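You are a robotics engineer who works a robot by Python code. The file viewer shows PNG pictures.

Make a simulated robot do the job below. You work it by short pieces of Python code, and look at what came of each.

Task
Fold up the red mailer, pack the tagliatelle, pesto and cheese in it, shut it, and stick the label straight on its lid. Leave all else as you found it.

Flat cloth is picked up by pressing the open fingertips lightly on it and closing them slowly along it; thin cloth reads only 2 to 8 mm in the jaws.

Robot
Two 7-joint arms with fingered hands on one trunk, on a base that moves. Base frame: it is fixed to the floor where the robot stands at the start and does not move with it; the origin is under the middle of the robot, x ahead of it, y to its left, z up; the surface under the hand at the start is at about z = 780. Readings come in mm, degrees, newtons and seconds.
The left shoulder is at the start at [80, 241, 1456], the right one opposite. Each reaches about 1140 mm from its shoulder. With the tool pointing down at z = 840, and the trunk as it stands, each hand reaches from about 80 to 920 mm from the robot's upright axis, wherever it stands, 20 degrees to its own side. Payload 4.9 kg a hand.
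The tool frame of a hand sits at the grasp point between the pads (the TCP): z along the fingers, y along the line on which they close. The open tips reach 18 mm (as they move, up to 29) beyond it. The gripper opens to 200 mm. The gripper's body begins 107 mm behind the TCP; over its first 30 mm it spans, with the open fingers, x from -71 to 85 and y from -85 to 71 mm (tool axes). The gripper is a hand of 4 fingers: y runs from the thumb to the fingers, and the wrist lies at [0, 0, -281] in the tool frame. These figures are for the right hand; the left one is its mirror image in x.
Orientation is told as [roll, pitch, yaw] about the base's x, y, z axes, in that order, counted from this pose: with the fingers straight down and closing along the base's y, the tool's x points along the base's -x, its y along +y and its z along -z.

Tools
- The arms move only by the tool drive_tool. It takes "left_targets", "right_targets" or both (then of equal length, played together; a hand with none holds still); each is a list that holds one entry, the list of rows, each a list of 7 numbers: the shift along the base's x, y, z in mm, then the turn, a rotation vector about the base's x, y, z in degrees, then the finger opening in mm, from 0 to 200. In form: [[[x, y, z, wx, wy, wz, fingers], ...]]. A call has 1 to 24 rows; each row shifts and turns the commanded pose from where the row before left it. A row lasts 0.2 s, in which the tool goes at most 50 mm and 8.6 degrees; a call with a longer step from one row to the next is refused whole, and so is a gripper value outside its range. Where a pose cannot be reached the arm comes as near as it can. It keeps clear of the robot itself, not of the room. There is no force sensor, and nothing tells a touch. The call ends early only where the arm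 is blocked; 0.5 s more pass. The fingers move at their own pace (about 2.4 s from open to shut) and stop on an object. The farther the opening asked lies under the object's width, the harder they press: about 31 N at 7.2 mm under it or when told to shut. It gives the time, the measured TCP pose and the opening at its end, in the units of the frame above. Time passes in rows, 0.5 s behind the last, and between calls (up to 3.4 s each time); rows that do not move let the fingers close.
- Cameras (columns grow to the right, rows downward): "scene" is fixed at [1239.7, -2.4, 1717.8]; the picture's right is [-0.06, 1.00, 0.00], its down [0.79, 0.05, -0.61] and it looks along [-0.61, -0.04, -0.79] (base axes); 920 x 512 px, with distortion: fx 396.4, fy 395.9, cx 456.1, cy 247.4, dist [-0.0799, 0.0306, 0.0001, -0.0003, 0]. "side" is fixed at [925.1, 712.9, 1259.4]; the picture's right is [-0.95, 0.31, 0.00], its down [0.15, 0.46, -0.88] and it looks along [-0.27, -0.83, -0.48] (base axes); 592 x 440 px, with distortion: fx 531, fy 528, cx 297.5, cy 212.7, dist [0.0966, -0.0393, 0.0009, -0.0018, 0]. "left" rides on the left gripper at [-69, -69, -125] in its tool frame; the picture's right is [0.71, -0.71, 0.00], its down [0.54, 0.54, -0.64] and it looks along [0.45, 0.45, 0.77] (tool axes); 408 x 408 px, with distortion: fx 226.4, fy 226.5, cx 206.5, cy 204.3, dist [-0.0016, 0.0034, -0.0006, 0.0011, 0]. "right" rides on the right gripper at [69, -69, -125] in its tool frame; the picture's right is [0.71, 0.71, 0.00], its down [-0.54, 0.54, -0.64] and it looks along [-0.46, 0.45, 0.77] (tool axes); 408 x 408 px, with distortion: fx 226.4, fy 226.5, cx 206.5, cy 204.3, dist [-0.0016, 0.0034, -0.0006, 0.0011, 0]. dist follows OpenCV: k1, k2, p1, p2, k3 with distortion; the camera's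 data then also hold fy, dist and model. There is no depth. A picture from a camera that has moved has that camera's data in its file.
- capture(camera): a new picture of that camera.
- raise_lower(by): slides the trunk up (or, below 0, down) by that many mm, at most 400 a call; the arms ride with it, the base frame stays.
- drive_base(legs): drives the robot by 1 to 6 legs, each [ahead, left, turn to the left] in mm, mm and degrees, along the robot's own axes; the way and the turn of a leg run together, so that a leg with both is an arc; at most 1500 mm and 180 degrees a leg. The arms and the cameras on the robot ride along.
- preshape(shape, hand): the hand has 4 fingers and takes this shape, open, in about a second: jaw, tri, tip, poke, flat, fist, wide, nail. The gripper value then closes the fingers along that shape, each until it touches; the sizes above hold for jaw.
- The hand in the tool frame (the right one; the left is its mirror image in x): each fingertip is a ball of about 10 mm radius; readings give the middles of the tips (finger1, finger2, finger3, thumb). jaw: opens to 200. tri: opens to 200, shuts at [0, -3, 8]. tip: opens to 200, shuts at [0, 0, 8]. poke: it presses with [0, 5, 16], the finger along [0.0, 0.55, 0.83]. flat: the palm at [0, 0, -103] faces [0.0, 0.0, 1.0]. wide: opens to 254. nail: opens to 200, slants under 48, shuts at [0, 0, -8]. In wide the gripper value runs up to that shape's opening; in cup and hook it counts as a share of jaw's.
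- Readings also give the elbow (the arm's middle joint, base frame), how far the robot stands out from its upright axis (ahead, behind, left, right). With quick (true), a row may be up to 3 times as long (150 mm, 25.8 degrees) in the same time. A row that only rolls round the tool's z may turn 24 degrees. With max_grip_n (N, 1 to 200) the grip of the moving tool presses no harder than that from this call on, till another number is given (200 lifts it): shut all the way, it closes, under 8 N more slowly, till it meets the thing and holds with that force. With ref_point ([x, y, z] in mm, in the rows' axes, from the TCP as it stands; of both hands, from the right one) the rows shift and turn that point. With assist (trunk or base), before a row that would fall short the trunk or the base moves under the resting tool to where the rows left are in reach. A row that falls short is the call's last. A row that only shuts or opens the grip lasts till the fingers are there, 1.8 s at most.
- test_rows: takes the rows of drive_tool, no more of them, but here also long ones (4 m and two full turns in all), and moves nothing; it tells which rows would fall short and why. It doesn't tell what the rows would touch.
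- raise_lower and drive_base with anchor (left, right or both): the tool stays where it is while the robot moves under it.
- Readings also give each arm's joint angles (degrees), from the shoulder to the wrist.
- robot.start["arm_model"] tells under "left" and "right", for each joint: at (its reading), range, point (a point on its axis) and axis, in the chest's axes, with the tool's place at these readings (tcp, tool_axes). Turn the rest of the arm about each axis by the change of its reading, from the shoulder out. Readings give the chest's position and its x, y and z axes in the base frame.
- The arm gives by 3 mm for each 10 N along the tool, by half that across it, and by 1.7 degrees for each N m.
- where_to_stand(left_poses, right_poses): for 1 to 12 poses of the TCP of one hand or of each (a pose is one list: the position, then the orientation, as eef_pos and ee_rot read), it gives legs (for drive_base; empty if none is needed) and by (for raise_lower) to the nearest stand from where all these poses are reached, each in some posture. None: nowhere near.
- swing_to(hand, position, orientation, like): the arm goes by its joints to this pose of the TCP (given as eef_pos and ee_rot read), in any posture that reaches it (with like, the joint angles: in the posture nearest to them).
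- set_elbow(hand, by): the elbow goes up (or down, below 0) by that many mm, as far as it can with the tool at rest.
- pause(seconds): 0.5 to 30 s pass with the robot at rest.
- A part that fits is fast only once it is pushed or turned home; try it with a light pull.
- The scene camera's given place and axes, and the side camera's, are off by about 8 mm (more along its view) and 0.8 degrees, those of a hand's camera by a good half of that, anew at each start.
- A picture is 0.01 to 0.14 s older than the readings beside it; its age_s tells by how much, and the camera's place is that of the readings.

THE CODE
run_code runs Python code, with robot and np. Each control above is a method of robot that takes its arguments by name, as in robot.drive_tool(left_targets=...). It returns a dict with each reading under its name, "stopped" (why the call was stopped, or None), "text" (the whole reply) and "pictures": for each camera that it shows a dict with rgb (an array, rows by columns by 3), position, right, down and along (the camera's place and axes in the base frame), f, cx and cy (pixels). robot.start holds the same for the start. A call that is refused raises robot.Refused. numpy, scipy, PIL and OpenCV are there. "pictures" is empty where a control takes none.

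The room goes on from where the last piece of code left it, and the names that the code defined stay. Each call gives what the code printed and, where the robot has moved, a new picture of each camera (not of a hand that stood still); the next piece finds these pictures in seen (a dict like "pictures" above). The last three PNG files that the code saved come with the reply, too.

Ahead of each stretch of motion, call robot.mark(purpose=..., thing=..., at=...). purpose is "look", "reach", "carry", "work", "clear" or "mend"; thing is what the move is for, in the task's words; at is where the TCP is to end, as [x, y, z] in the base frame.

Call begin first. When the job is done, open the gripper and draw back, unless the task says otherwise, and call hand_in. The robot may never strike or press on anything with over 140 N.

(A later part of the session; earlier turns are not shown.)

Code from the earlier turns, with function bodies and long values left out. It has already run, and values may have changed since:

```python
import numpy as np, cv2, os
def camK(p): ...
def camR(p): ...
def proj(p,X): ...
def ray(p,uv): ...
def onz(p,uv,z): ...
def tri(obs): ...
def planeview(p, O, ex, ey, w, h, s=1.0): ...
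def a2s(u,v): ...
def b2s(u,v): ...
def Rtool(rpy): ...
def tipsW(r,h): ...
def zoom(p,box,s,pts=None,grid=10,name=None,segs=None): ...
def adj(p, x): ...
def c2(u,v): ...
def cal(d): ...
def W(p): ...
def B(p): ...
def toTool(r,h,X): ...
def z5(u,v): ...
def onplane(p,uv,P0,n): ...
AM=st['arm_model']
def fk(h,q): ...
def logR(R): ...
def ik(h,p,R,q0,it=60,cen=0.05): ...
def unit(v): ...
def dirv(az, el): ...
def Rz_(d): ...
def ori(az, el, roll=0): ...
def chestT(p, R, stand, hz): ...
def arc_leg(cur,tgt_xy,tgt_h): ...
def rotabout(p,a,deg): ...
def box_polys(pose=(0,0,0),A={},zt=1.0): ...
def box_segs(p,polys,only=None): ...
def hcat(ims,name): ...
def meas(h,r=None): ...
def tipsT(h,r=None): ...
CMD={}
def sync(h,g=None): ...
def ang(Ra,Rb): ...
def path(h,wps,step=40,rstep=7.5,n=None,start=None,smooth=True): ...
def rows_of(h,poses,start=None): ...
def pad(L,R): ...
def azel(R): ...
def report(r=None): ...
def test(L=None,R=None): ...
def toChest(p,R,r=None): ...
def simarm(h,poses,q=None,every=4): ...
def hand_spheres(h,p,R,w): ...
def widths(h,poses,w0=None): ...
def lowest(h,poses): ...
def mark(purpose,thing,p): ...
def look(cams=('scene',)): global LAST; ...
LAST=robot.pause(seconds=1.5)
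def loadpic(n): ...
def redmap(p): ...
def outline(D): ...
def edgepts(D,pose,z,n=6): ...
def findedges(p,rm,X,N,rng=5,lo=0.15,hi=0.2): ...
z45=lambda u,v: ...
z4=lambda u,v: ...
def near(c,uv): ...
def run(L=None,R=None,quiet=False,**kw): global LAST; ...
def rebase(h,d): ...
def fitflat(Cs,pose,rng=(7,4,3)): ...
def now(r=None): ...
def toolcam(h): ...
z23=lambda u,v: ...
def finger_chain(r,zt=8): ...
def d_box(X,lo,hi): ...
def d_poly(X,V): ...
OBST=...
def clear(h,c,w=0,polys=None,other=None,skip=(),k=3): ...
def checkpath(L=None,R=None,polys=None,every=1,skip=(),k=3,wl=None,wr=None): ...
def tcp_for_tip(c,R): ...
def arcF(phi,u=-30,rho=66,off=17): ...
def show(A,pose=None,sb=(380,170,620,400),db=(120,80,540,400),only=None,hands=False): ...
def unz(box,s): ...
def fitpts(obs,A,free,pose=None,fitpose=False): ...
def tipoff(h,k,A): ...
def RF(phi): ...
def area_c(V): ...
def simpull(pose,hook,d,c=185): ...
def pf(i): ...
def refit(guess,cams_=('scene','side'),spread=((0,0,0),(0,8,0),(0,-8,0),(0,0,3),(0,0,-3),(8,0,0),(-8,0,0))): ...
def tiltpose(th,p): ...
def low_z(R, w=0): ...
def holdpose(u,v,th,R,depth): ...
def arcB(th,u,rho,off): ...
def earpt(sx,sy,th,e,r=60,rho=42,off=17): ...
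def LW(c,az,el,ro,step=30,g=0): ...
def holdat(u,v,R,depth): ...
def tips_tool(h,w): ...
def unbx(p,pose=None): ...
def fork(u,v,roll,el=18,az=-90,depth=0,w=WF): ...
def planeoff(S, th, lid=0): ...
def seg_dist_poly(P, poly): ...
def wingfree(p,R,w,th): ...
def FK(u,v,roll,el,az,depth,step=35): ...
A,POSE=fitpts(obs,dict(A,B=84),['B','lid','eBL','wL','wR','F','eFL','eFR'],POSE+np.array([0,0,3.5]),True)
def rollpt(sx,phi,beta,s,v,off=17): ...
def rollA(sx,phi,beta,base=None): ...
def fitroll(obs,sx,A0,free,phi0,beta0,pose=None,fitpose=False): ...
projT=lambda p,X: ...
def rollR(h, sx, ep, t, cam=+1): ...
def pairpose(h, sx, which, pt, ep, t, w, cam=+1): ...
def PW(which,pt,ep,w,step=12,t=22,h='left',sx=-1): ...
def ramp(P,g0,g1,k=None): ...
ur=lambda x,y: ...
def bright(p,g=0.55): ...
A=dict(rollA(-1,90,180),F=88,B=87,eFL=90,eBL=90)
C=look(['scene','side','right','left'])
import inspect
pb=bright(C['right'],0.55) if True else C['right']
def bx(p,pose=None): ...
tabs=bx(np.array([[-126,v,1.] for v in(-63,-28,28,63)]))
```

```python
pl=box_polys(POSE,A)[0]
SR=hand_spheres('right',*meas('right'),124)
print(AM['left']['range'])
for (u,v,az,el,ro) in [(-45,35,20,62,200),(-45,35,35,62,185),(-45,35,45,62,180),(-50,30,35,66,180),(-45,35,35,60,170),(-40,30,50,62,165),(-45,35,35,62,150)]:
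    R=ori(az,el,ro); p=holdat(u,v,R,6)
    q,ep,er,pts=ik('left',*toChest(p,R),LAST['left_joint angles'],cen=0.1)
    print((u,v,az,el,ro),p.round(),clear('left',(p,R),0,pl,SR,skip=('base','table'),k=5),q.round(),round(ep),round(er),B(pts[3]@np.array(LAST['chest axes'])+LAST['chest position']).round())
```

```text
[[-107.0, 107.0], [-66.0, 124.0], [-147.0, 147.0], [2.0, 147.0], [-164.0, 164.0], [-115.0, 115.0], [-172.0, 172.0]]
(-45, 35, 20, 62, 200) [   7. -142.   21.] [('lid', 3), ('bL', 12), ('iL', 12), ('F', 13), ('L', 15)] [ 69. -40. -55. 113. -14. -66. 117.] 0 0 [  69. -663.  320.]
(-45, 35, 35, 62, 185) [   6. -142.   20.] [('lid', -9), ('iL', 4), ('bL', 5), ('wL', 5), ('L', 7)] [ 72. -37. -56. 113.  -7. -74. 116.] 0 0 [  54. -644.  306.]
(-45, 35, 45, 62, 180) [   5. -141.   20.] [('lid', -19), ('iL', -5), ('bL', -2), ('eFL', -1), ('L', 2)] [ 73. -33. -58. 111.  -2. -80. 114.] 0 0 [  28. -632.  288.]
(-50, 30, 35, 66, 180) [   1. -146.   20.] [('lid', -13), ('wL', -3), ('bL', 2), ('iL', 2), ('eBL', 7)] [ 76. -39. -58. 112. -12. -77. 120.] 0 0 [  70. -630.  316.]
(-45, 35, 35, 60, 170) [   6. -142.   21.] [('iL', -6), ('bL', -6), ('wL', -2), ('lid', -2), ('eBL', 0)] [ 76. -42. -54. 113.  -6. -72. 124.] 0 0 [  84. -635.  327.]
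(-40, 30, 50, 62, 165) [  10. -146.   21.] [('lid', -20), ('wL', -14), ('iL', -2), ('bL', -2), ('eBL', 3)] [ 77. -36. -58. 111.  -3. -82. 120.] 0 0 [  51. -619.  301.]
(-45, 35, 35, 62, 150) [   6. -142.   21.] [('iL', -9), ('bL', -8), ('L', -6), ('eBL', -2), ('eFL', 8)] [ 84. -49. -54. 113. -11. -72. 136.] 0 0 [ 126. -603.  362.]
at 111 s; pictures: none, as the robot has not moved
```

```python
import itertools
res=[]
for u,v,az,el,ro in itertools.product((-50,-40,-30),(22,30,38),(0,10,20,30),(54,58,62,66),(195,210,225)):
    R=ori(az,el,ro); p=holdat(u,v,R,2)
    c=clear('left',(p,R),0,pl,None,skip=('base','table'),k=3)
    res.append((c[0][1],u,v,az,el,ro,c))
res.sort(key=lambda r:-r[0])
for r in res[:14]: print(r)
print()
for r in [r for r in res if r[1]<=-40 and r[2]>=30][:10]: print(r)
```

```text
(15, -40, 38, 0, 62, 195, [('F', 15), ('lid', 18), ('bL', 23)])
(15, -30, 38, 0, 62, 195, [('F', 15), ('lid', 18), ('B', 25)])
(14, -50, 30, 0, 66, 195, [('lid', 14), ('bL', 14), ('iL', 14)])
(14, -50, 38, 0, 62, 195, [('bL', 14), ('iL', 14), ('F', 15)])
(14, -40, 30, 0, 66, 195, [('lid', 14), ('F', 16), ('wL', 24)])
(14, -30, 30, 0, 66, 195, [('lid', 14), ('F', 16), ('wL', 30)])
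(13, -50, 22, 0, 66, 210, [('lid', 13), ('F', 14), ('bL', 21)])
(13, -40, 22, 0, 66, 210, [('lid', 13), ('F', 14), ('bL', 30)])
(13, -40, 22, 10, 66, 195, [('F', 13), ('lid', 13), ('iL', 22)])
(13, -30, 22, 0, 66, 210, [('lid', 13), ('F', 14), ('bL', 40)])
(13, -30, 22, 10, 66, 195, [('F', 13), ('lid', 13), ('iL', 31)])
(13, -30, 22, 20, 66, 225, [('F', 13), ('lid', 14), ('bL', 17)])
(12, -50, 22, 10, 66, 195, [('iL', 12), ('bL', 12), ('F', 13)])
(12, -40, 22, 10, 66, 225, [('lid', 12), ('F', 15), ('iL', 18)])

(15, -40, 38, 0, 62, 195, [('F', 15), ('lid', 18), ('bL', 23)])
(14, -50, 30, 0, 66, 195, [('lid', 14), ('bL', 14), ('iL', 14)])
(14, -50, 38, 0, 62, 195, [('bL', 14), ('iL', 14), ('F', 15)])
(14, -40, 30, 0, 66, 195, [('lid', 14), ('F', 16), ('wL', 24)])
(11, -50, 30, 0, 62, 195, [('F', 11), ('bL', 14), ('iL', 14)])
(11, -50, 30, 10, 62, 195, [('iL', 11), ('bL', 11), ('F', 11)])
(11, -50, 30, 10, 62, 210, [('F', 11), ('lid', 13), ('iL', 15)])
(11, -40, 30, 0, 62, 195, [('F', 11), ('bL', 23), ('iL', 23)])
(11, -40, 30, 10, 62, 195, [('F', 11), ('lid', 17), ('iL', 20)])
(11, -40, 30, 10, 62, 210, [('F', 11), ('lid', 13), ('iL', 25)])
at 111 s; pictures: none, as the robot has not moved
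```

```python
def manifold(h,p,R,q0,steps=14,dq=9):
    CA=np.array(LAST['chest axes']); out=[]
    pc,Rc=toChest(p,R); q,ep,er,pts=ik(h,pc,Rc,q0,cen=0.0); 
    for sgn in(-1,1):
        qq=q.copy(); prev=None; L=[]
        for i in range(steps):
            P,Q,pts,ax=fk(h,qq); J=np.r_[np.cross(ax,P-pts).T,200*ax.T]
            n=np.linalg.svd(J)[2][-1]
            if prev is None: n=n*sgn*np.sign(n[2])
            elif n@prev<0: n=-n
            prev=n; qq,ep,er,pts=ik(h,pc,Rc,qq+n*dq*1.5,it=12,cen=0.0)
            if ep>2 or er>1: break
            L.append((qq.round(),B(pts[3]@CA+LAST['chest position']).round()))
        out=L[::-1]+[(q.round(),'start')] if sgn<0 else out+L
    for o in out: print(o)
R=ori(0,63,200); p=holdat(-45,34,R,6)
manifold('left',p,R,LAST['left_joint angles'])
print(B(LAST['left_elbow']),B(LAST['right_elbow']),B(LAST['chest position']))
```

```text
(array([ 40., -20., -54., 111., -22., -72., 172.]), array([ -87., -674.,  248.]))
(array([ 40., -20., -54., 111., -22., -72., 172.]), array([ -87., -674.,  248.]))
(array([ 40., -20., -54., 111., -22., -72., 172.]), array([ -87., -674.,  248.]))
(array([ 40., -20., -54., 111., -22., -72., 172.]), array([ -87., -674.,  248.]))
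(array([ 40., -20., -54., 111., -22., -72., 172.]), array([ -87., -674.,  248.]))
(array([ 40., -20., -54., 111., -22., -72., 172.]), array([ -87., -674.,  248.]))
(array([ 40., -20., -54., 111., -22., -72., 172.]), array([ -87., -674.,  248.]))
(array([ 40., -20., -54., 111., -22., -72., 172.]), array([ -87., -674.,  248.]))
(array([ 40., -20., -54., 111., -22., -72., 172.]), array([ -87., -674.,  248.]))
(array([ 40., -20., -54., 111., -22., -72., 172.]), array([ -87., -674.,  248.]))
(array([ 50., -26., -58., 111., -24., -69., 165.]), array([ -42., -682.,  263.]))
(array([ 58., -32., -59., 111., -26., -66., 157.]), array([   9., -685.,  287.]))
(array([ 65., -39., -59., 111., -28., -62., 148.]), array([  59., -680.,  316.]))
(array([ 71., -46., -57., 111., -29., -58., 140.]), array([ 105., -666.,  350.]))
(array([ 77., -53., -55., 111., -29., -54., 130.]), 'start')
(array([ 83., -59., -52., 111., -28., -50., 121.]), array([ 177., -617.,  425.]))
(array([ 89., -65., -49., 111., -26., -46., 111.]), array([ 200., -583.,  463.]))
(array([ 89., -66., -48., 111., -26., -45., 109.]), array([ 203., -579.,  468.]))
(array([ 89., -66., -48., 111., -26., -45., 109.]), array([ 203., -579.,  468.]))
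(array([ 89., -66., -48., 111., -26., -45., 109.]), array([ 203., -579.,  468.]))
(array([ 89., -66., -48., 111., -26., -45., 109.]), array([ 203., -579.,  468.]))
(array([ 89., -66., -48., 111., -26., -45., 109.]), array([ 203., -579.,  468.]))
(array([ 89., -66., -48., 111., -26., -45., 109.]), array([ 203., -579.,  468.]))
(array([ 89., -66., -48., 111., -26., -45., 109.]), array([ 203., -579.,  468.]))
(array([ 89., -66., -48., 111., -26., -45., 109.]), array([ 203., -579.,  468.]))
(array([ 89., -66., -48., 111., -26., -45., 109.]), array([ 203., -579.,  468.]))
(array([ 89., -66., -48., 111., -26., -45., 109.]), array([ 203., -579.,  468.]))
(array([ 89., -66., -48., 111., -26., -45., 109.]), array([ 203., -579.,  468.]))
(array([ 89., -66., -48., 111., -26., -45., 109.]), array([ 203., -579.,  468.]))
[ 104.6 -653.7  348.4] [ 304.5 -530.2  233.6] [  43.2 -674.4  675.2]
at 111 s; pictures: none, as the robot has not moved
```

```python
p,R,_=CMD['left']
z0=zoom(bright(C['right'],0.5),(105,0,285,135),4.5,grid=20)
Lp=[(p+[0,0,3],R,30),(p+[0,0,7],R,52),(p+[0,0,12],R,52)]
mark('clear','red mailer: left side wall',Lp[-1][0])
run(Lp)
C=look(['scene','side','right','left'])
z1=zoom(bright(C['right'],0.5),(105,0,285,135),4.5,grid=20)
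hcat([z0,z1],'a.png')
zoom(C['left'],(0,0,408,408),2.5,grid=50,name='b.png')
```

```text
left pos [ -74.6 -171.5   55.5] err [-0.2  0.7 -2.5] roterr [-0.   0.5 -0.3] azelroll [  -3.4   68.  -133.7] w 53.4 q [73.3, -46.1, -54.0, 121.8, -26.1, -70.4, 107.6] elbow [ 106. -652.  350.]
   tips [[-97.6, -152.3, 59.4], [-96.6, -188.1, 44.4], [-53.6, -186.0, 45.8], [-53.1, -148.1, 57.8]]
right pos [ 145.1 -124.8   88.7] err [-0.7  0.5  6.7] roterr [ 0.1 -0.3 -0. ] azelroll [-88.3  17.3  80.8] w 123.4 q [10.0, 4.4, 3.5, 83.0, 71.4, -102.2, -15.9] elbow [ 304. -529.  234.]
   tips [[115.7, -135.7, 154.2], [135.8, -53.7, 97.0], [157.4, -113.7, 17.9], [139.4, -195.0, 75.4]]
t 112.1 stopped None chest z 1455.7 {"left joints allow a turn about the tool's z of": [0.0, -30.0]}
at 112 s; pictures: scene, left, side, a.png, b.png
```

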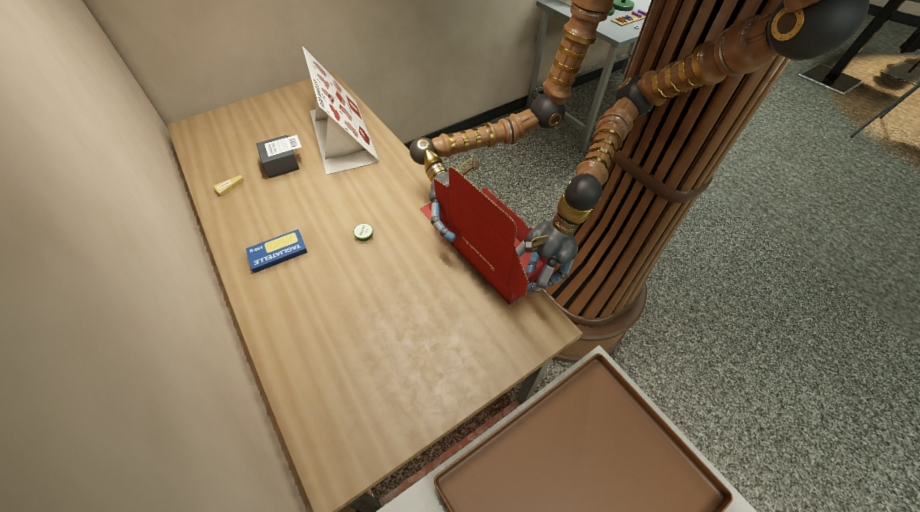

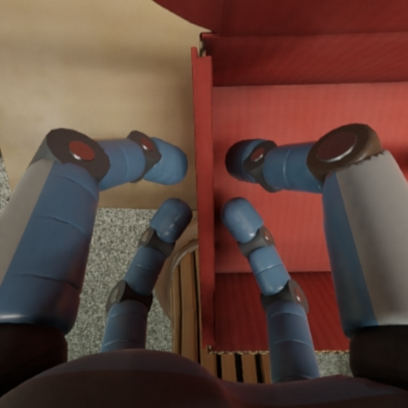

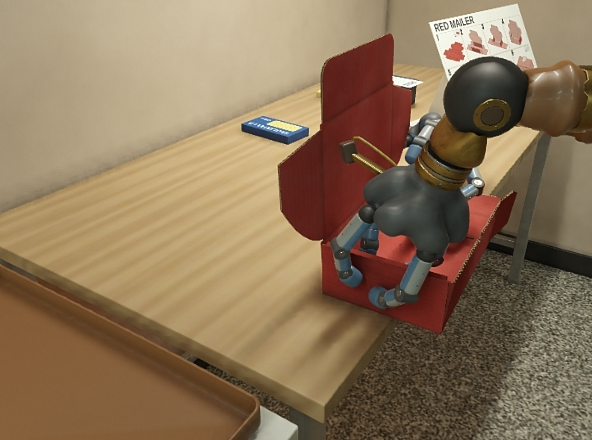

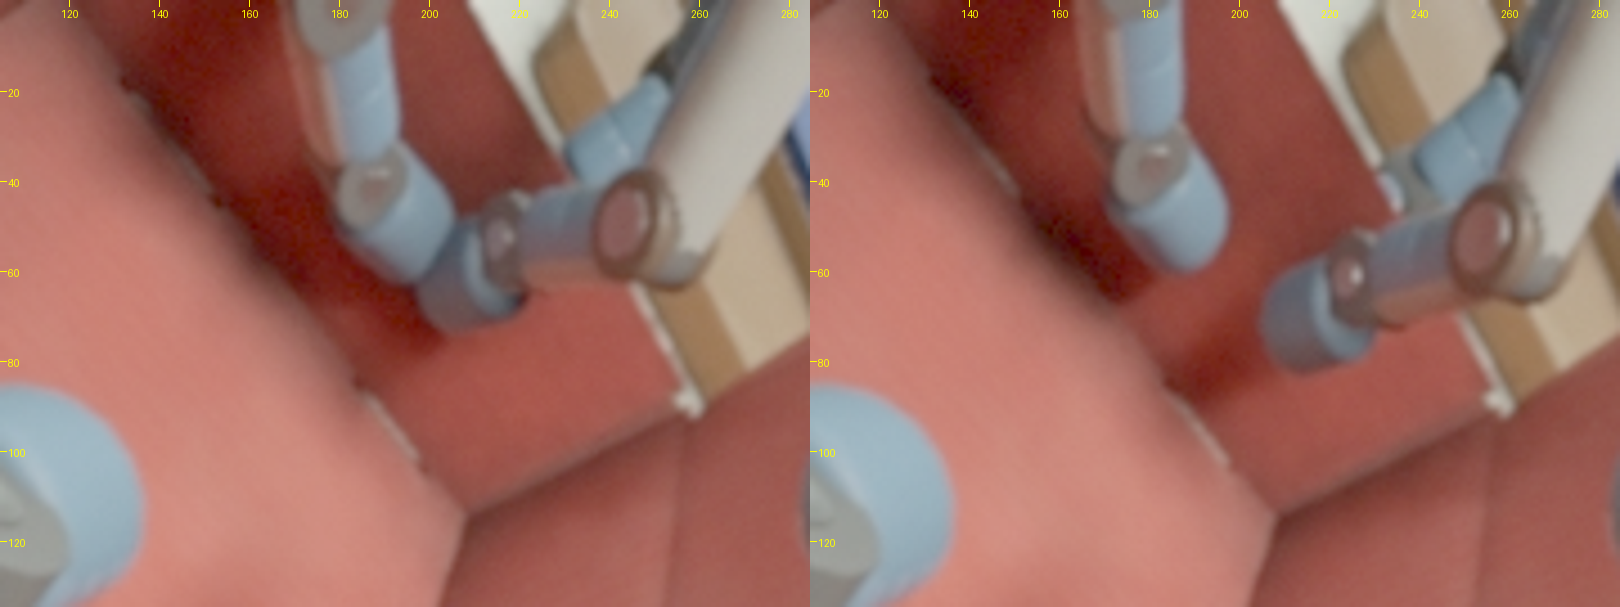

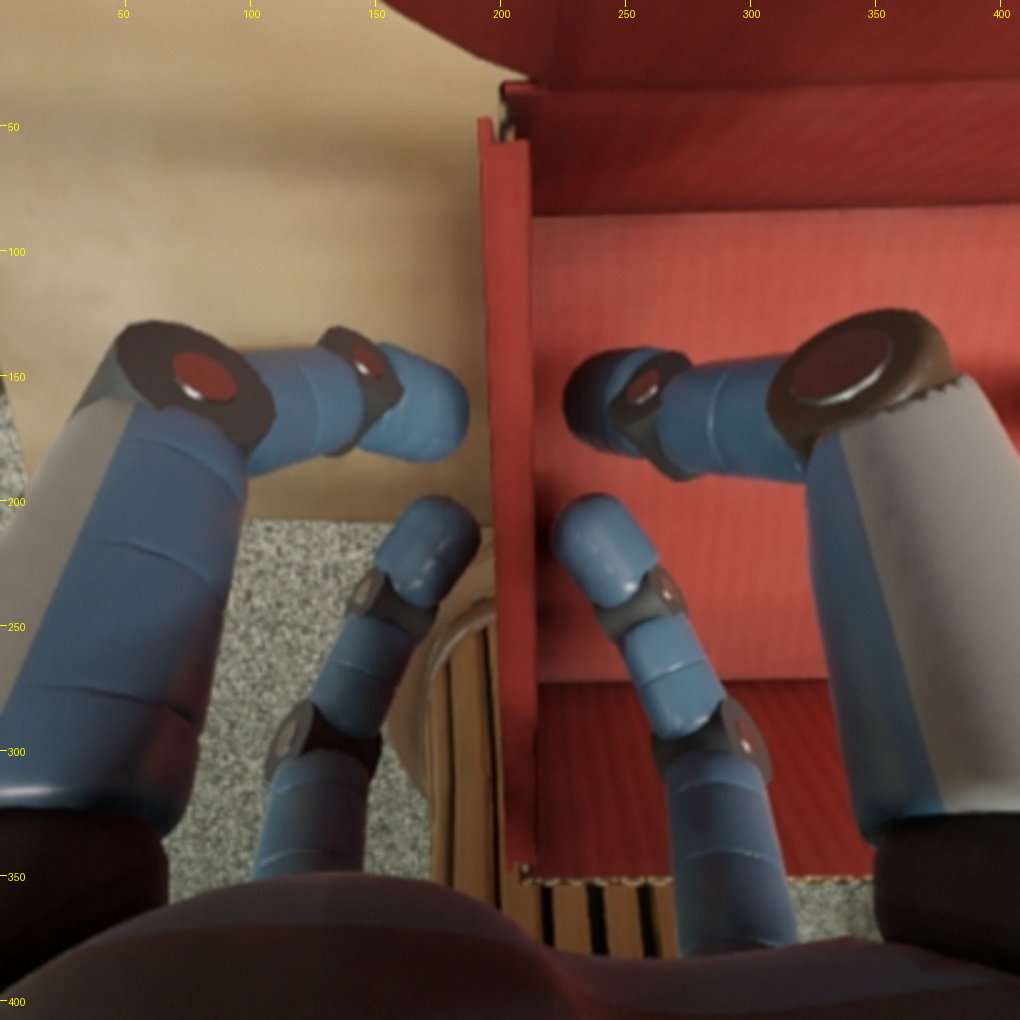

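```python
for (u,v,az,el,ro) in [(-45,34,0,64,135),(-45,34,-3,66,135),(-45,34,5,68,135),(-45,30,-3,70,135),(-45,30,-3,74,135)]:
    R=ori(az,el,ro); p=holdat(u,v,R,2)
    print((u,v,az,el,ro),clear('left',(p,R),0,pl,SR,skip=('base','table'),k=5))
Rh=ori(-3,70,135); ph=holdat(-45,30,Rh,6)
wl=[(bx([-127,6,102]),ori(-3,68,215),52,26),(bx([-95,14,108]),ori(-3,69,190),0,30),(bx([-52,24,80]),ori(-3,70,158),0,30),(holdat(-45,30,Rh,-12),Rh,0,25),(ph,Rh,0,9)]
Lp=path('left',wl); print(len(Lp)); checkpath(L=Lp,polys=pl,k=3); simarm('left',Lp); test(Lp)
```

```text
(-45, 34, 0, 64, 135) [('F', 17), ('bL', 24), ('iL', 24), ('eFL', 29), ('L', 31)]
(-45, 34, -3, 66, 135) [('F', 22), ('bL', 29), ('iL', 29), ('B', 33), ('eFL', 34)]
(-45, 34, 5, 68, 135) [('iL', 20), ('bL', 20), ('eFL', 25), ('L', 26), ('F', 26)]
(-45, 30, -3, 70, 135) [('F', 29), ('iL', 30), ('bL', 30), ('eFL', 34), ('B', 35)]
(-45, 30, -3, 74, 135) [('iL', 30), ('bL', 30), ('B', 32), ('lid', 33), ('eFL', 35)]
15
0 L [-74, -172, 90] [('L', 7), ('iL', 9), ('bL', 9)] | R [146, -125, 82] [('base', -6), ('R', -5), ('table', -4)]
1 L [-72, -171, 103] [('bL', 1), ('L', 1), ('eFL', 7)] | R [146, -125, 82] [('base', -6), ('R', -5), ('table', -4)]
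2 L [-66, -169, 106] [('bL', -8), ('L', -8), ('iL', -3)] | R [146, -125, 82] [('base', -6), ('R', -5), ('table', -4)]
3 L [-55, -166, 107] [('bL', -2), ('iL', -2), ('L', 4)] | R [146, -125, 82] [('base', -6), ('R', -5), ('table', -4)]
4 L [-44, -162, 108] [('bL', 6), ('iL', 6), ('L', 9)] | R [146, -125, 82] [('base', -6), ('R', -5), ('table', -4)]
5 L [-34, -160, 107] [('bL', 11), ('iL', 11), ('L', 17)] | R [146, -125, 82] [('base', -6), ('R', -5), ('table', -4)]
6 L [-22, -157, 102] [('iL', 19), ('bL', 19), ('L', 23)] | R [146, -125, 82] [('base', -6), ('R', -5), ('table', -4)]
7 L [-11, -154, 95] [('bL', 23), ('iL', 23), ('L', 29)] | R [146, -125, 82] [('base', -6), ('R', -5), ('table', -4)]
8 L [-2, -151, 86] [('iL', 30), ('bL', 30), ('lid', 33)] | R [146, -125, 82] [('base', -6), ('R', -5), ('table', -4)]
9 L [2, -149, 77] [('bL', 33), ('iL', 33), ('lid', 34)] | R [146, -125, 82] [('base', -6), ('R', -5), ('table', -4)]
10 L [5, -148, 64] [('iL', 30), ('bL', 30), ('lid', 34)] | R [146, -125, 82] [('base', -6), ('R', -5), ('table', -4)]
11 L [7, -147, 49] [('base', 26), ('table', 28), ('bL', 31)] | R [146, -125, 82] [('base', -6), ('R', -5), ('table', -4)]
12 L [8, -146, 37] [('base', 14), ('table', 16), ('iL', 32)] | R [146, -125, 82] [('base', -6), ('R', -5), ('table', -4)]
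13 L [8, -146, 27] [('base', 4), ('table', 6), ('iL', 30)] | R [146, -125, 82] [('base', -6), ('R', -5), ('table', -4)]
14 L [8, -146, 20] [('base', -3), ('table', -1), ('F', 26)] | R [146, -125, 82] [('base', -6), ('R', -5), ('table', -4)]
  left 3 [ 76. -49. -61. 125. -32. -75. 134.] 0 0 elbow [ 126. -644.  366.]
  left 7 [ 84. -61. -60. 120. -39. -65. 157.] 0 0 elbow [ 187. -609.  440.]
  left 11 [ 93. -66. -52. 113. -39. -51. 172.] 46 6 elbow [ 203. -552.  471.]
  left 14 [ 97. -66. -48. 110. -37. -46. 172.] 72 8 elbow [ 198. -526.  469.]
15 rows: left hand would fall short: row 10, 11, 12, 13 (row 10: the arm would meet the other arm; short by 5.0 mm and 4.0 degrees; another posture of the arm reaches the last pose; with assist the robot looks for a place from which the rows are in reach)
left fingertips at the last pose, as now bent (base frame): [[605.0, 135.0, 787.0], [577.0, 109.0, 787.0], [604.0, 80.0, 802.0], [635.0, 104.0, 801.0]]
at 112 s; pictures: scene, side
```

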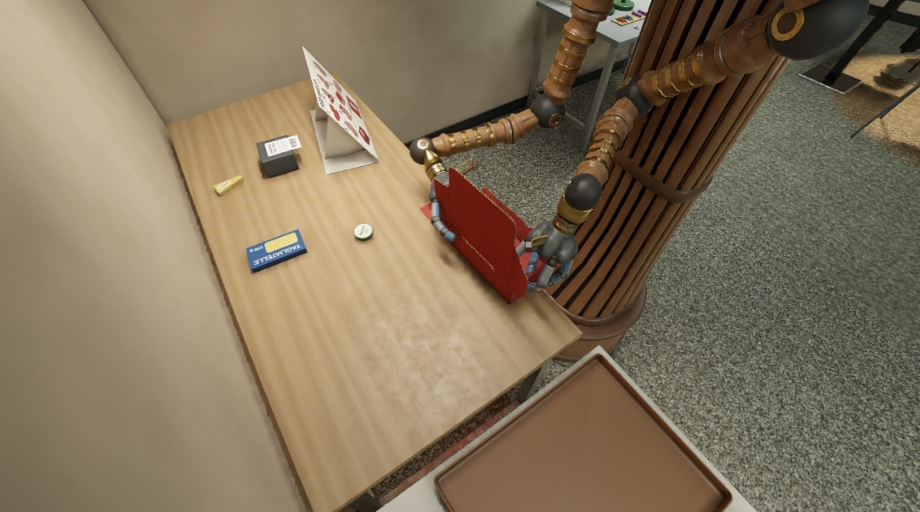

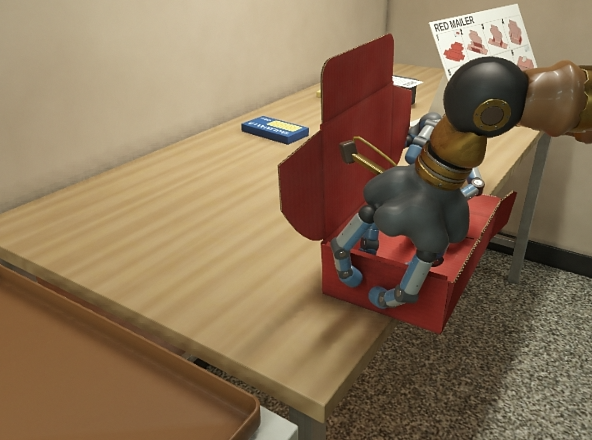

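```python
for (u,v,az,el,ro) in [(-50,24,-3,62,225),(-50,22,-3,64,225),(-50,20,-3,66,225),(-52,22,0,64,235),(-52,24,0,64,245),(-55,24,0,65,255)]:
    R=ori(az,el,ro); p=holdat(u,v,R,2)
    q,ep,er,pts=ik('left',*toChest(p,R),LAST['left_joint angles'],cen=0.1)
    print((u,v,az,el,ro),clear('left',(p,R),0,pl,SR,skip=('base','table'),k=5),q.round(),B(pts[3]@np.array(LAST['chest axes'])+LAST['chest position']).round())
Rh=ori(-1,64,235); ph=holdat(-52,22,Rh,6)
wl=[(bx([-128,6,108]),ori(-3,67,227),52,27),(bx([-104,9,116]),ori(-3,66,229),0,22),(bx([-60,15,84]),ori(-2,65,232),0,24),(holdat(-52,22,Rh,-12),Rh,0,22),(ph,Rh,0,9)]
Lp=path('left',wl); print(len(Lp)); checkpath(L=Lp,polys=pl,k=3); simarm('left',Lp); print(robot.test_rows(left_targets=[rows_of('left',Lp)])['text'])
```

```text
(-50, 24, -3, 62, 225) [('F', 8), ('lid', 22), ('iL', 23), ('bL', 23), ('eFL', 27)] [ 66. -44. -56. 112. -29. -58. 122.] [  84. -688.  337.]
(-50, 22, -3, 64, 225) [('F', 12), ('lid', 17), ('iL', 23), ('bL', 23), ('eFL', 28)] [ 67. -44. -57. 112. -30. -61. 122.] [  85. -682.  336.]
(-50, 20, -3, 66, 225) [('lid', 13), ('F', 16), ('bL', 24), ('iL', 24), ('eFL', 29)] [ 68. -43. -59. 112. -31. -63. 123.] [  86. -675.  335.]
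(-52, 22, 0, 64, 235) [('F', 11), ('bL', 13), ('iL', 13), ('eFL', 18), ('L', 19)] [ 63. -39. -57. 113. -27. -64. 113.] [  54. -688.  315.]
(-52, 24, 0, 64, 245) [('F', 9), ('bL', 10), ('iL', 10), ('eFL', 15), ('L', 17)] [ 60. -36. -58. 113. -26. -66. 107.] [  33. -689.  301.]
(-55, 24, 0, 65, 255) [('iL', 6), ('bL', 6), ('F', 8), ('eFL', 12), ('L', 12)] [ 58. -33. -58. 113. -26. -69. 100.] [  13. -686.  289.]
10
0 L [-74, -172, 90] [('iL', 10), ('L', 11), ('bL', 11)] | R [146, -125, 82] [('base', -6), ('R', -5), ('table', -4)]
1 L [-74, -171, 108] [('bL', 9), ('iL', 9), ('L', 10)] | R [146, -125, 82] [('base', -6), ('R', -5), ('table', -4)]
2 L [-54, -168, 116] [('bL', 4), ('L', 4), ('iL', 5)] | R [146, -125, 82] [('base', -6), ('R', -5), ('table', -4)]
3 L [-33, -164, 111] [('iL', 9), ('bL', 9), ('L', 15)] | R [146, -125, 82] [('base', -6), ('R', -5), ('table', -4)]
4 L [-13, -161, 95] [('bL', 16), ('iL', 16), ('L', 22)] | R [146, -125, 82] [('base', -6), ('R', -5), ('table', -4)]
5 L [-4, -158, 77] [('bL', 17), ('iL', 17), ('lid', 22)] | R [146, -125, 82] [('base', -6), ('R', -5), ('table', -4)]
6 L [0, -156, 54] [('iL', 15), ('bL', 15), ('eFL', 19)] | R [146, -125, 82] [('base', -6), ('R', -5), ('table', -4)]
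7 L [1, -155, 37] [('base', 11), ('table', 13), ('bL', 15)] | R [146, -125, 82] [('base', -6), ('R', -5), ('table', -4)]
8 L [1, -155, 26] [('base', 2), ('table', 4), ('F', 12)] | R [146, -125, 82] [('base', -6), ('R', -5), ('table', -4)]
9 L [1, -155, 20] [('base', -3), ('table', -1), ('F', 8)] | R [146, -125, 82] [('base', -6), ('R', -5), ('table', -4)]
  left 3 [ 66. -41. -61. 125. -30. -77. 115.] 0 0 elbow [  70. -681.  325.]
  left 7 [ 63. -39. -58. 114. -28. -65. 115.] 0 0 elbow [  56. -689.  316.]
  left 9 [ 63. -39. -57. 112. -28. -63. 114.] 0 0 elbow [  56. -688.  316.]
every row is in reach
left fingertips at the last pose, as now bent (base frame): [[632.0, 113.0, 806.0], [615.0, 143.0, 788.0], [579.0, 121.0, 786.0], [595.0, 88.0, 802.0]]
at 112 s; pictures: scene, side
```

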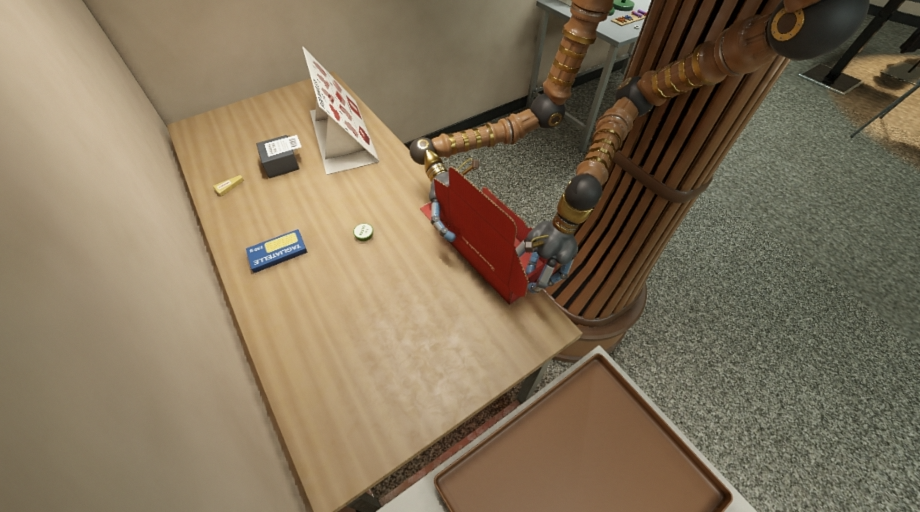

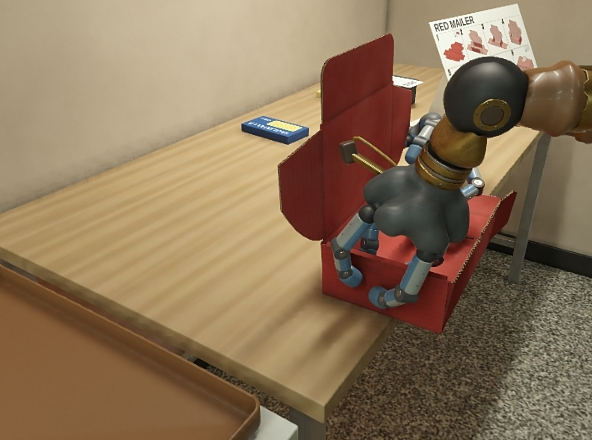

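```python
def tippose(h,i,pt,R,w): return np.array(pt,float)-R@tips_tool(h,w)[i]
Rh=ori(-3,65,227); ph=holdat(-48,22,Rh,6); SLh=hand_spheres('left',ph+[0,0,4],Rh,0)
print(finger_chain(72),finger_chain(55),finger_chain(110))
def score(h,i,pt,az,el,ro,w,polys,tgt,other):
    R=ori(az-POSE[2],el,ro); p=tippose(h,i,pt,R,w)
    S=hand_spheres(h,p,R,w); X,rr=S[:,:3],S[:,3]; o={}
    o['table']=(d_box(X,*OBST['table'])-rr).min()
    for n,V in polys.items():
        d=d_poly(X,V)-rr-1
        if n==tgt: d[i*15+12:i*15+15]=99; d=d+3
        o[n]=d.min()
    o['hand']=(np.linalg.norm(X[:,None]-other[None,:,:3],axis=2)-rr[:,None]-other[None,:,3]).min()
    k=min(o,key=o.get); return o[k],k
keep=['base','F','B','lid','wR','eFR','eBR','R','bR','iR','tuck']
for e in (0,45,90,135,172):
    P={k:v for k,v in box_polys(POSE,dict(A,eBR=e))[0].items() if k in keep}
    res=[]
    for w in (90,124):
      for rho in (48,60):
        pt=earpt(1,1,87,e,52,rho,12)
        for az,el,ro in itertools.product((-100,-85,-70,-55,-40),(15,25,35,45),(40,55,70,85,100,120)):
            s,k=score('right',1,pt,az,el,ro,w,P,'eBR',SLh); res.append((round(s),k,w,rho,az,el,ro))
    res.sort(key=lambda r:-r[0]); print(e,res[:9])
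```

```text
[[  58.  -105. ]
 [  86.9  -53.2]
 [  82.   -13.8]
 [  72.     8. ]] [[  58.  -105. ]
 [  80.5  -51.1]
 [  68.8  -13. ]
 [  55.     8. ]] [[  58. -105.]
 [  93.  -54.]
 [ 106.  -14.]
 [ 110.    8.]]
0 [(13, 'eBR', 90, 60, -100, 45, 100), (11, 'iR', 90, 60, -100, 35, 100), (10, 'eBR', 90, 60, -85, 35, 100), (10, 'eBR', 90, 60, -85, 45, 100), (7, 'eBR', 90, 60, -70, 35, 100), (6, 'iR', 90, 60, -100, 45, 85), (6, 'bR', 90, 60, -85, 45, 85), (6, 'R', 90, 60, -70, 45, 85), (6, 'iR', 124, 60, -100, 45, 100)]
45 [(18, 'eBR', 90, 48, -100, 35, 120), (18, 'eBR', 90, 60, -100, 25, 120), (18, 'eBR', 90, 60, -100, 35, 120), (18, 'eBR', 90, 60, -85, 15, 120), (17, 'eBR', 90, 48, -100, 45, 120), (17, 'eBR', 90, 48, -85, 35, 120), (17, 'wR', 90, 60, -100, 15, 120), (17, 'eBR', 90, 60, -100, 45, 120), (17, 'eBR', 90, 60, -85, 25, 120)]
90 [(17, 'eBR', 90, 48, -85, 25, 120), (17, 'eBR', 90, 48, -85, 35, 120), (17, 'eBR', 90, 60, -85, 15, 120), (17, 'eBR', 90, 60, -85, 25, 120), (17, 'eBR', 90, 60, -85, 35, 120), (16, 'eBR', 90, 48, -85, 45, 120), (16, 'eBR', 90, 60, -85, 45, 120), (16, 'eBR', 124, 60, -100, 15, 120), (15, 'eBR', 90, 48, -100, 25, 120)]
135 [(12, 'eFR', 90, 60, -70, 25, 120), (12, 'eFR', 90, 60, -70, 35, 120), (11, 'eFR', 90, 48, -70, 25, 120), (11, 'eFR', 90, 48, -70, 35, 120), (11, 'hand', 90, 48, -70, 45, 120), (10, 'eFR', 124, 48, -85, 25, 120), (10, 'eBR', 124, 48, -85, 35, 120), (10, 'eFR', 124, 60, -85, 15, 120), (10, 'eBR', 124, 60, -85, 25, 120)]
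172 [(4, 'hand', 90, 60, -55, 35, 100), (2, 'eBR', 90, 48, -70, 15, 120), (2, 'eBR', 90, 48, -70, 25, 120), (2, 'eBR', 90, 48, -70, 35, 120), (2, 'eBR', 90, 60, -70, 15, 120), (2, 'eBR', 90, 60, -70, 25, 120), (2, 'eBR', 90, 60, -55, 45, 85), (2, 'base', 124, 60, -70, 35, 100), (1, 'hand', 90, 48, -55, 45, 100)]
at 112 s; pictures: none, as the robot has not moved
```

```python
from scipy.optimize import minimize
def optpose(i,sy,e,x0,w,Aa,ear,cap=10,lam=0.004,r=52,th=87):
    P={k:v for k,v in box_polys(POSE,dict(Aa,**{ear:e}))[0].items() if k in keep}
    def f(x):
        s,k=score('right',i,earpt(1,sy,th,e,r,x[3],12),x[0],x[1],x[2],w,P,ear,SLh)
        return -min(s,cap)+lam*np.sum((x-x0)**2)+0.5*max(0,x[3]-62)**2
    best=min((minimize(f,x0+d,method='Nelder-Mead',options=dict(maxfev=250,initial_simplex=x0+d+np.r_[np.zeros((1,4)),8*np.eye(4)])) for d in(np.zeros(4),np.array([12,0,0,0]),np.array([0,8,-8,0]))),key=lambda s:s.fun)
    x=best.x; print(e,x.round(),score('right',i,earpt(1,sy,th,e,r,x[3],12),x[0],x[1],x[2],w,P,ear,SLh)); return x
x=np.array([-88,30,105,58.]); XB={}
for e in (0,20,45,70,90,115,135,155,172):
    x=optpose(1,1,e,x,90,A,'eBR'); XB[e]=x
x=np.array([-85,30,105,55.]); XF={}
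for e in (-8,20,45,70,90,115,135,155,172):
    x=optpose(2,-1,e,x,124,dict(A,eBR=85),'eFR'); XF[e]=x
```

```text
0 [-87.  32. 103.  60.] (np.float64(10.00008852588142), 'wR')
20 [-87.  32. 103.  60.] (np.float64(10.968781350849468), 'iR')
45 [-87.  32. 103.  60.] (np.float64(12.108424810543951), 'bR')
70 [-87.  32. 103.  60.] (np.float64(10.270671901510724), 'eFR')
90 [-87.  31. 107.  61.] (np.float64(10.00004290799308), 'F')
115 [-87.  31. 107.  61.] (np.float64(10.000009810048649), 'F')
135 [-77.  29. 110.  61.] (np.float64(9.999999999621494), 'eBR')
155 [-63.  26. 110.  59.] (np.float64(8.876089622877956), 'eBR')
172 [-57.  29. 104.  57.] (np.float64(5.553916869487912), 'eBR')
-8 [-68.  29. 112.  56.] (np.float64(10.000000000301693), 'eFR')
20 [-68.  29. 112.  56.] (np.float64(15.49004213329502), 'eFR')
45 [-68.  29. 112.  56.] (np.float64(18.04427196069126), 'eFR')
70 [-68.  29. 112.  56.] (np.float64(17.870873458108708), 'eFR')
90 [-68.  29. 112.  56.] (np.float64(15.77278066751245), 'eFR')
115 [-68.  28. 108.  59.] (np.float64(10.000021335841478), 'eBR')
135 [-81.  28. 103.  58.] (np.float64(10.00000023385791), 'eFR')
155 [-98.  24.  95.  57.] (np.float64(10.000000243609463), 'eFR')
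172 [-100.   24.   94.   55.] (np.float64(6.658720478449503), 'F')
at 112 s; pictures: none, as the robot has not moved
```

```python
Rh=ori(-3,65,227); ph=holdat(-48,22,Rh,6)
wl=[(bx([-128,6,111]),ori(-3,67,226),52,28),(bx([-104,9,121]),ori(-3,66,227),0,22),(bx([-58,15,86]),ori(-3,65,227),0,24),(holdat(-48,22,Rh,-12),Rh,0,22),(ph,Rh,0,9)]
Lp=path('left',wl,n=12); print(len(Lp))
for c,w in zip(Lp,[52,52,46,40,34,28,22,16,10,4,0,0]): print(c[0].round(),c[2],clear('left',c,w,pl,SR,k=3))
```

```text
12
[ -74. -172.   87.] 52 [('iL', 10), ('L', 10), ('bL', 11)]
[ -74. -171.  107.] 52 [('bL', 11), ('L', 11), ('iL', 11)]
[ -66. -170.  117.] 0 [('L', 9), ('bL', 9), ('iL', 13)]
[ -47. -167.  121.] 0 [('iL', 9), ('bL', 9), ('L', 11)]
[ -29. -164.  113.] 0 [('bL', 15), ('iL', 15), ('L', 19)]
[ -12. -161.   98.] 0 [('bL', 20), ('iL', 20), ('tuck', 23)]
[  -3. -159.   83.] 0 [('lid', 21), ('tuck', 21), ('iL', 24)]
[   2. -157.   64.] 0 [('lid', 18), ('iL', 23), ('bL', 23)]
[   5. -155.   45.] 0 [('lid', 16), ('base', 20), ('table', 22)]
[   6. -155.   33.] 0 [('base', 9), ('table', 11), ('lid', 15)]
[   6. -155.   25.] 0 [('base', 2), ('table', 4), ('lid', 14)]
[   6. -155.   20.] 0 [('base', -3), ('table', -1), ('F', 10)]
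at 112 s; pictures: none, as the robot has not moved
```

```python
mark('reach','red mailer: hold the base',ph)
run(Lp)
C=look(['scene','side','right','left'])
show(A,POSE,sb=(400,150,620,340),db=(240,60,560,380),hands=True)
```

```text
left pos [   8.  -153.1   24.9] err [2.4 1.9 4.9] roterr [0.2 0.3 0.1] azelroll [  -3.8   64.8 -132.3] w 0.0 q [74.6, -52.2, -55.5, 112.4, -32.2, -55.9, 110.5] elbow [ 137. -653.  383.]
   tips [[2.1, -142.3, 18.7], [0.7, -154.9, 15.8], [14.2, -153.9, 15.7], [14.6, -142.4, 18.7]]
right pos [ 145.5 -125.8   87.8] err [-0.3 -0.5  5.8] roterr [ 0.2 -0.3  0.2] azelroll [-88.5  17.3  80.8] w 123.3 q [10.0, 4.5, 3.4, 82.8, 71.3, -102.2, -16.0] elbow [ 304. -527.  235.]
   tips [[116.2, -136.8, 153.3], [136.2, -55.7, 97.3], [157.9, -113.8, 17.6], [140.1, -196.0, 74.4]]
t 115.0 stopped None chest z 1455.5 {"left joints allow a turn about the tool's z of": [0.0, -20.0]}
at 115 s; pictures: scene, left, side, a.png, b.png, c.png
```

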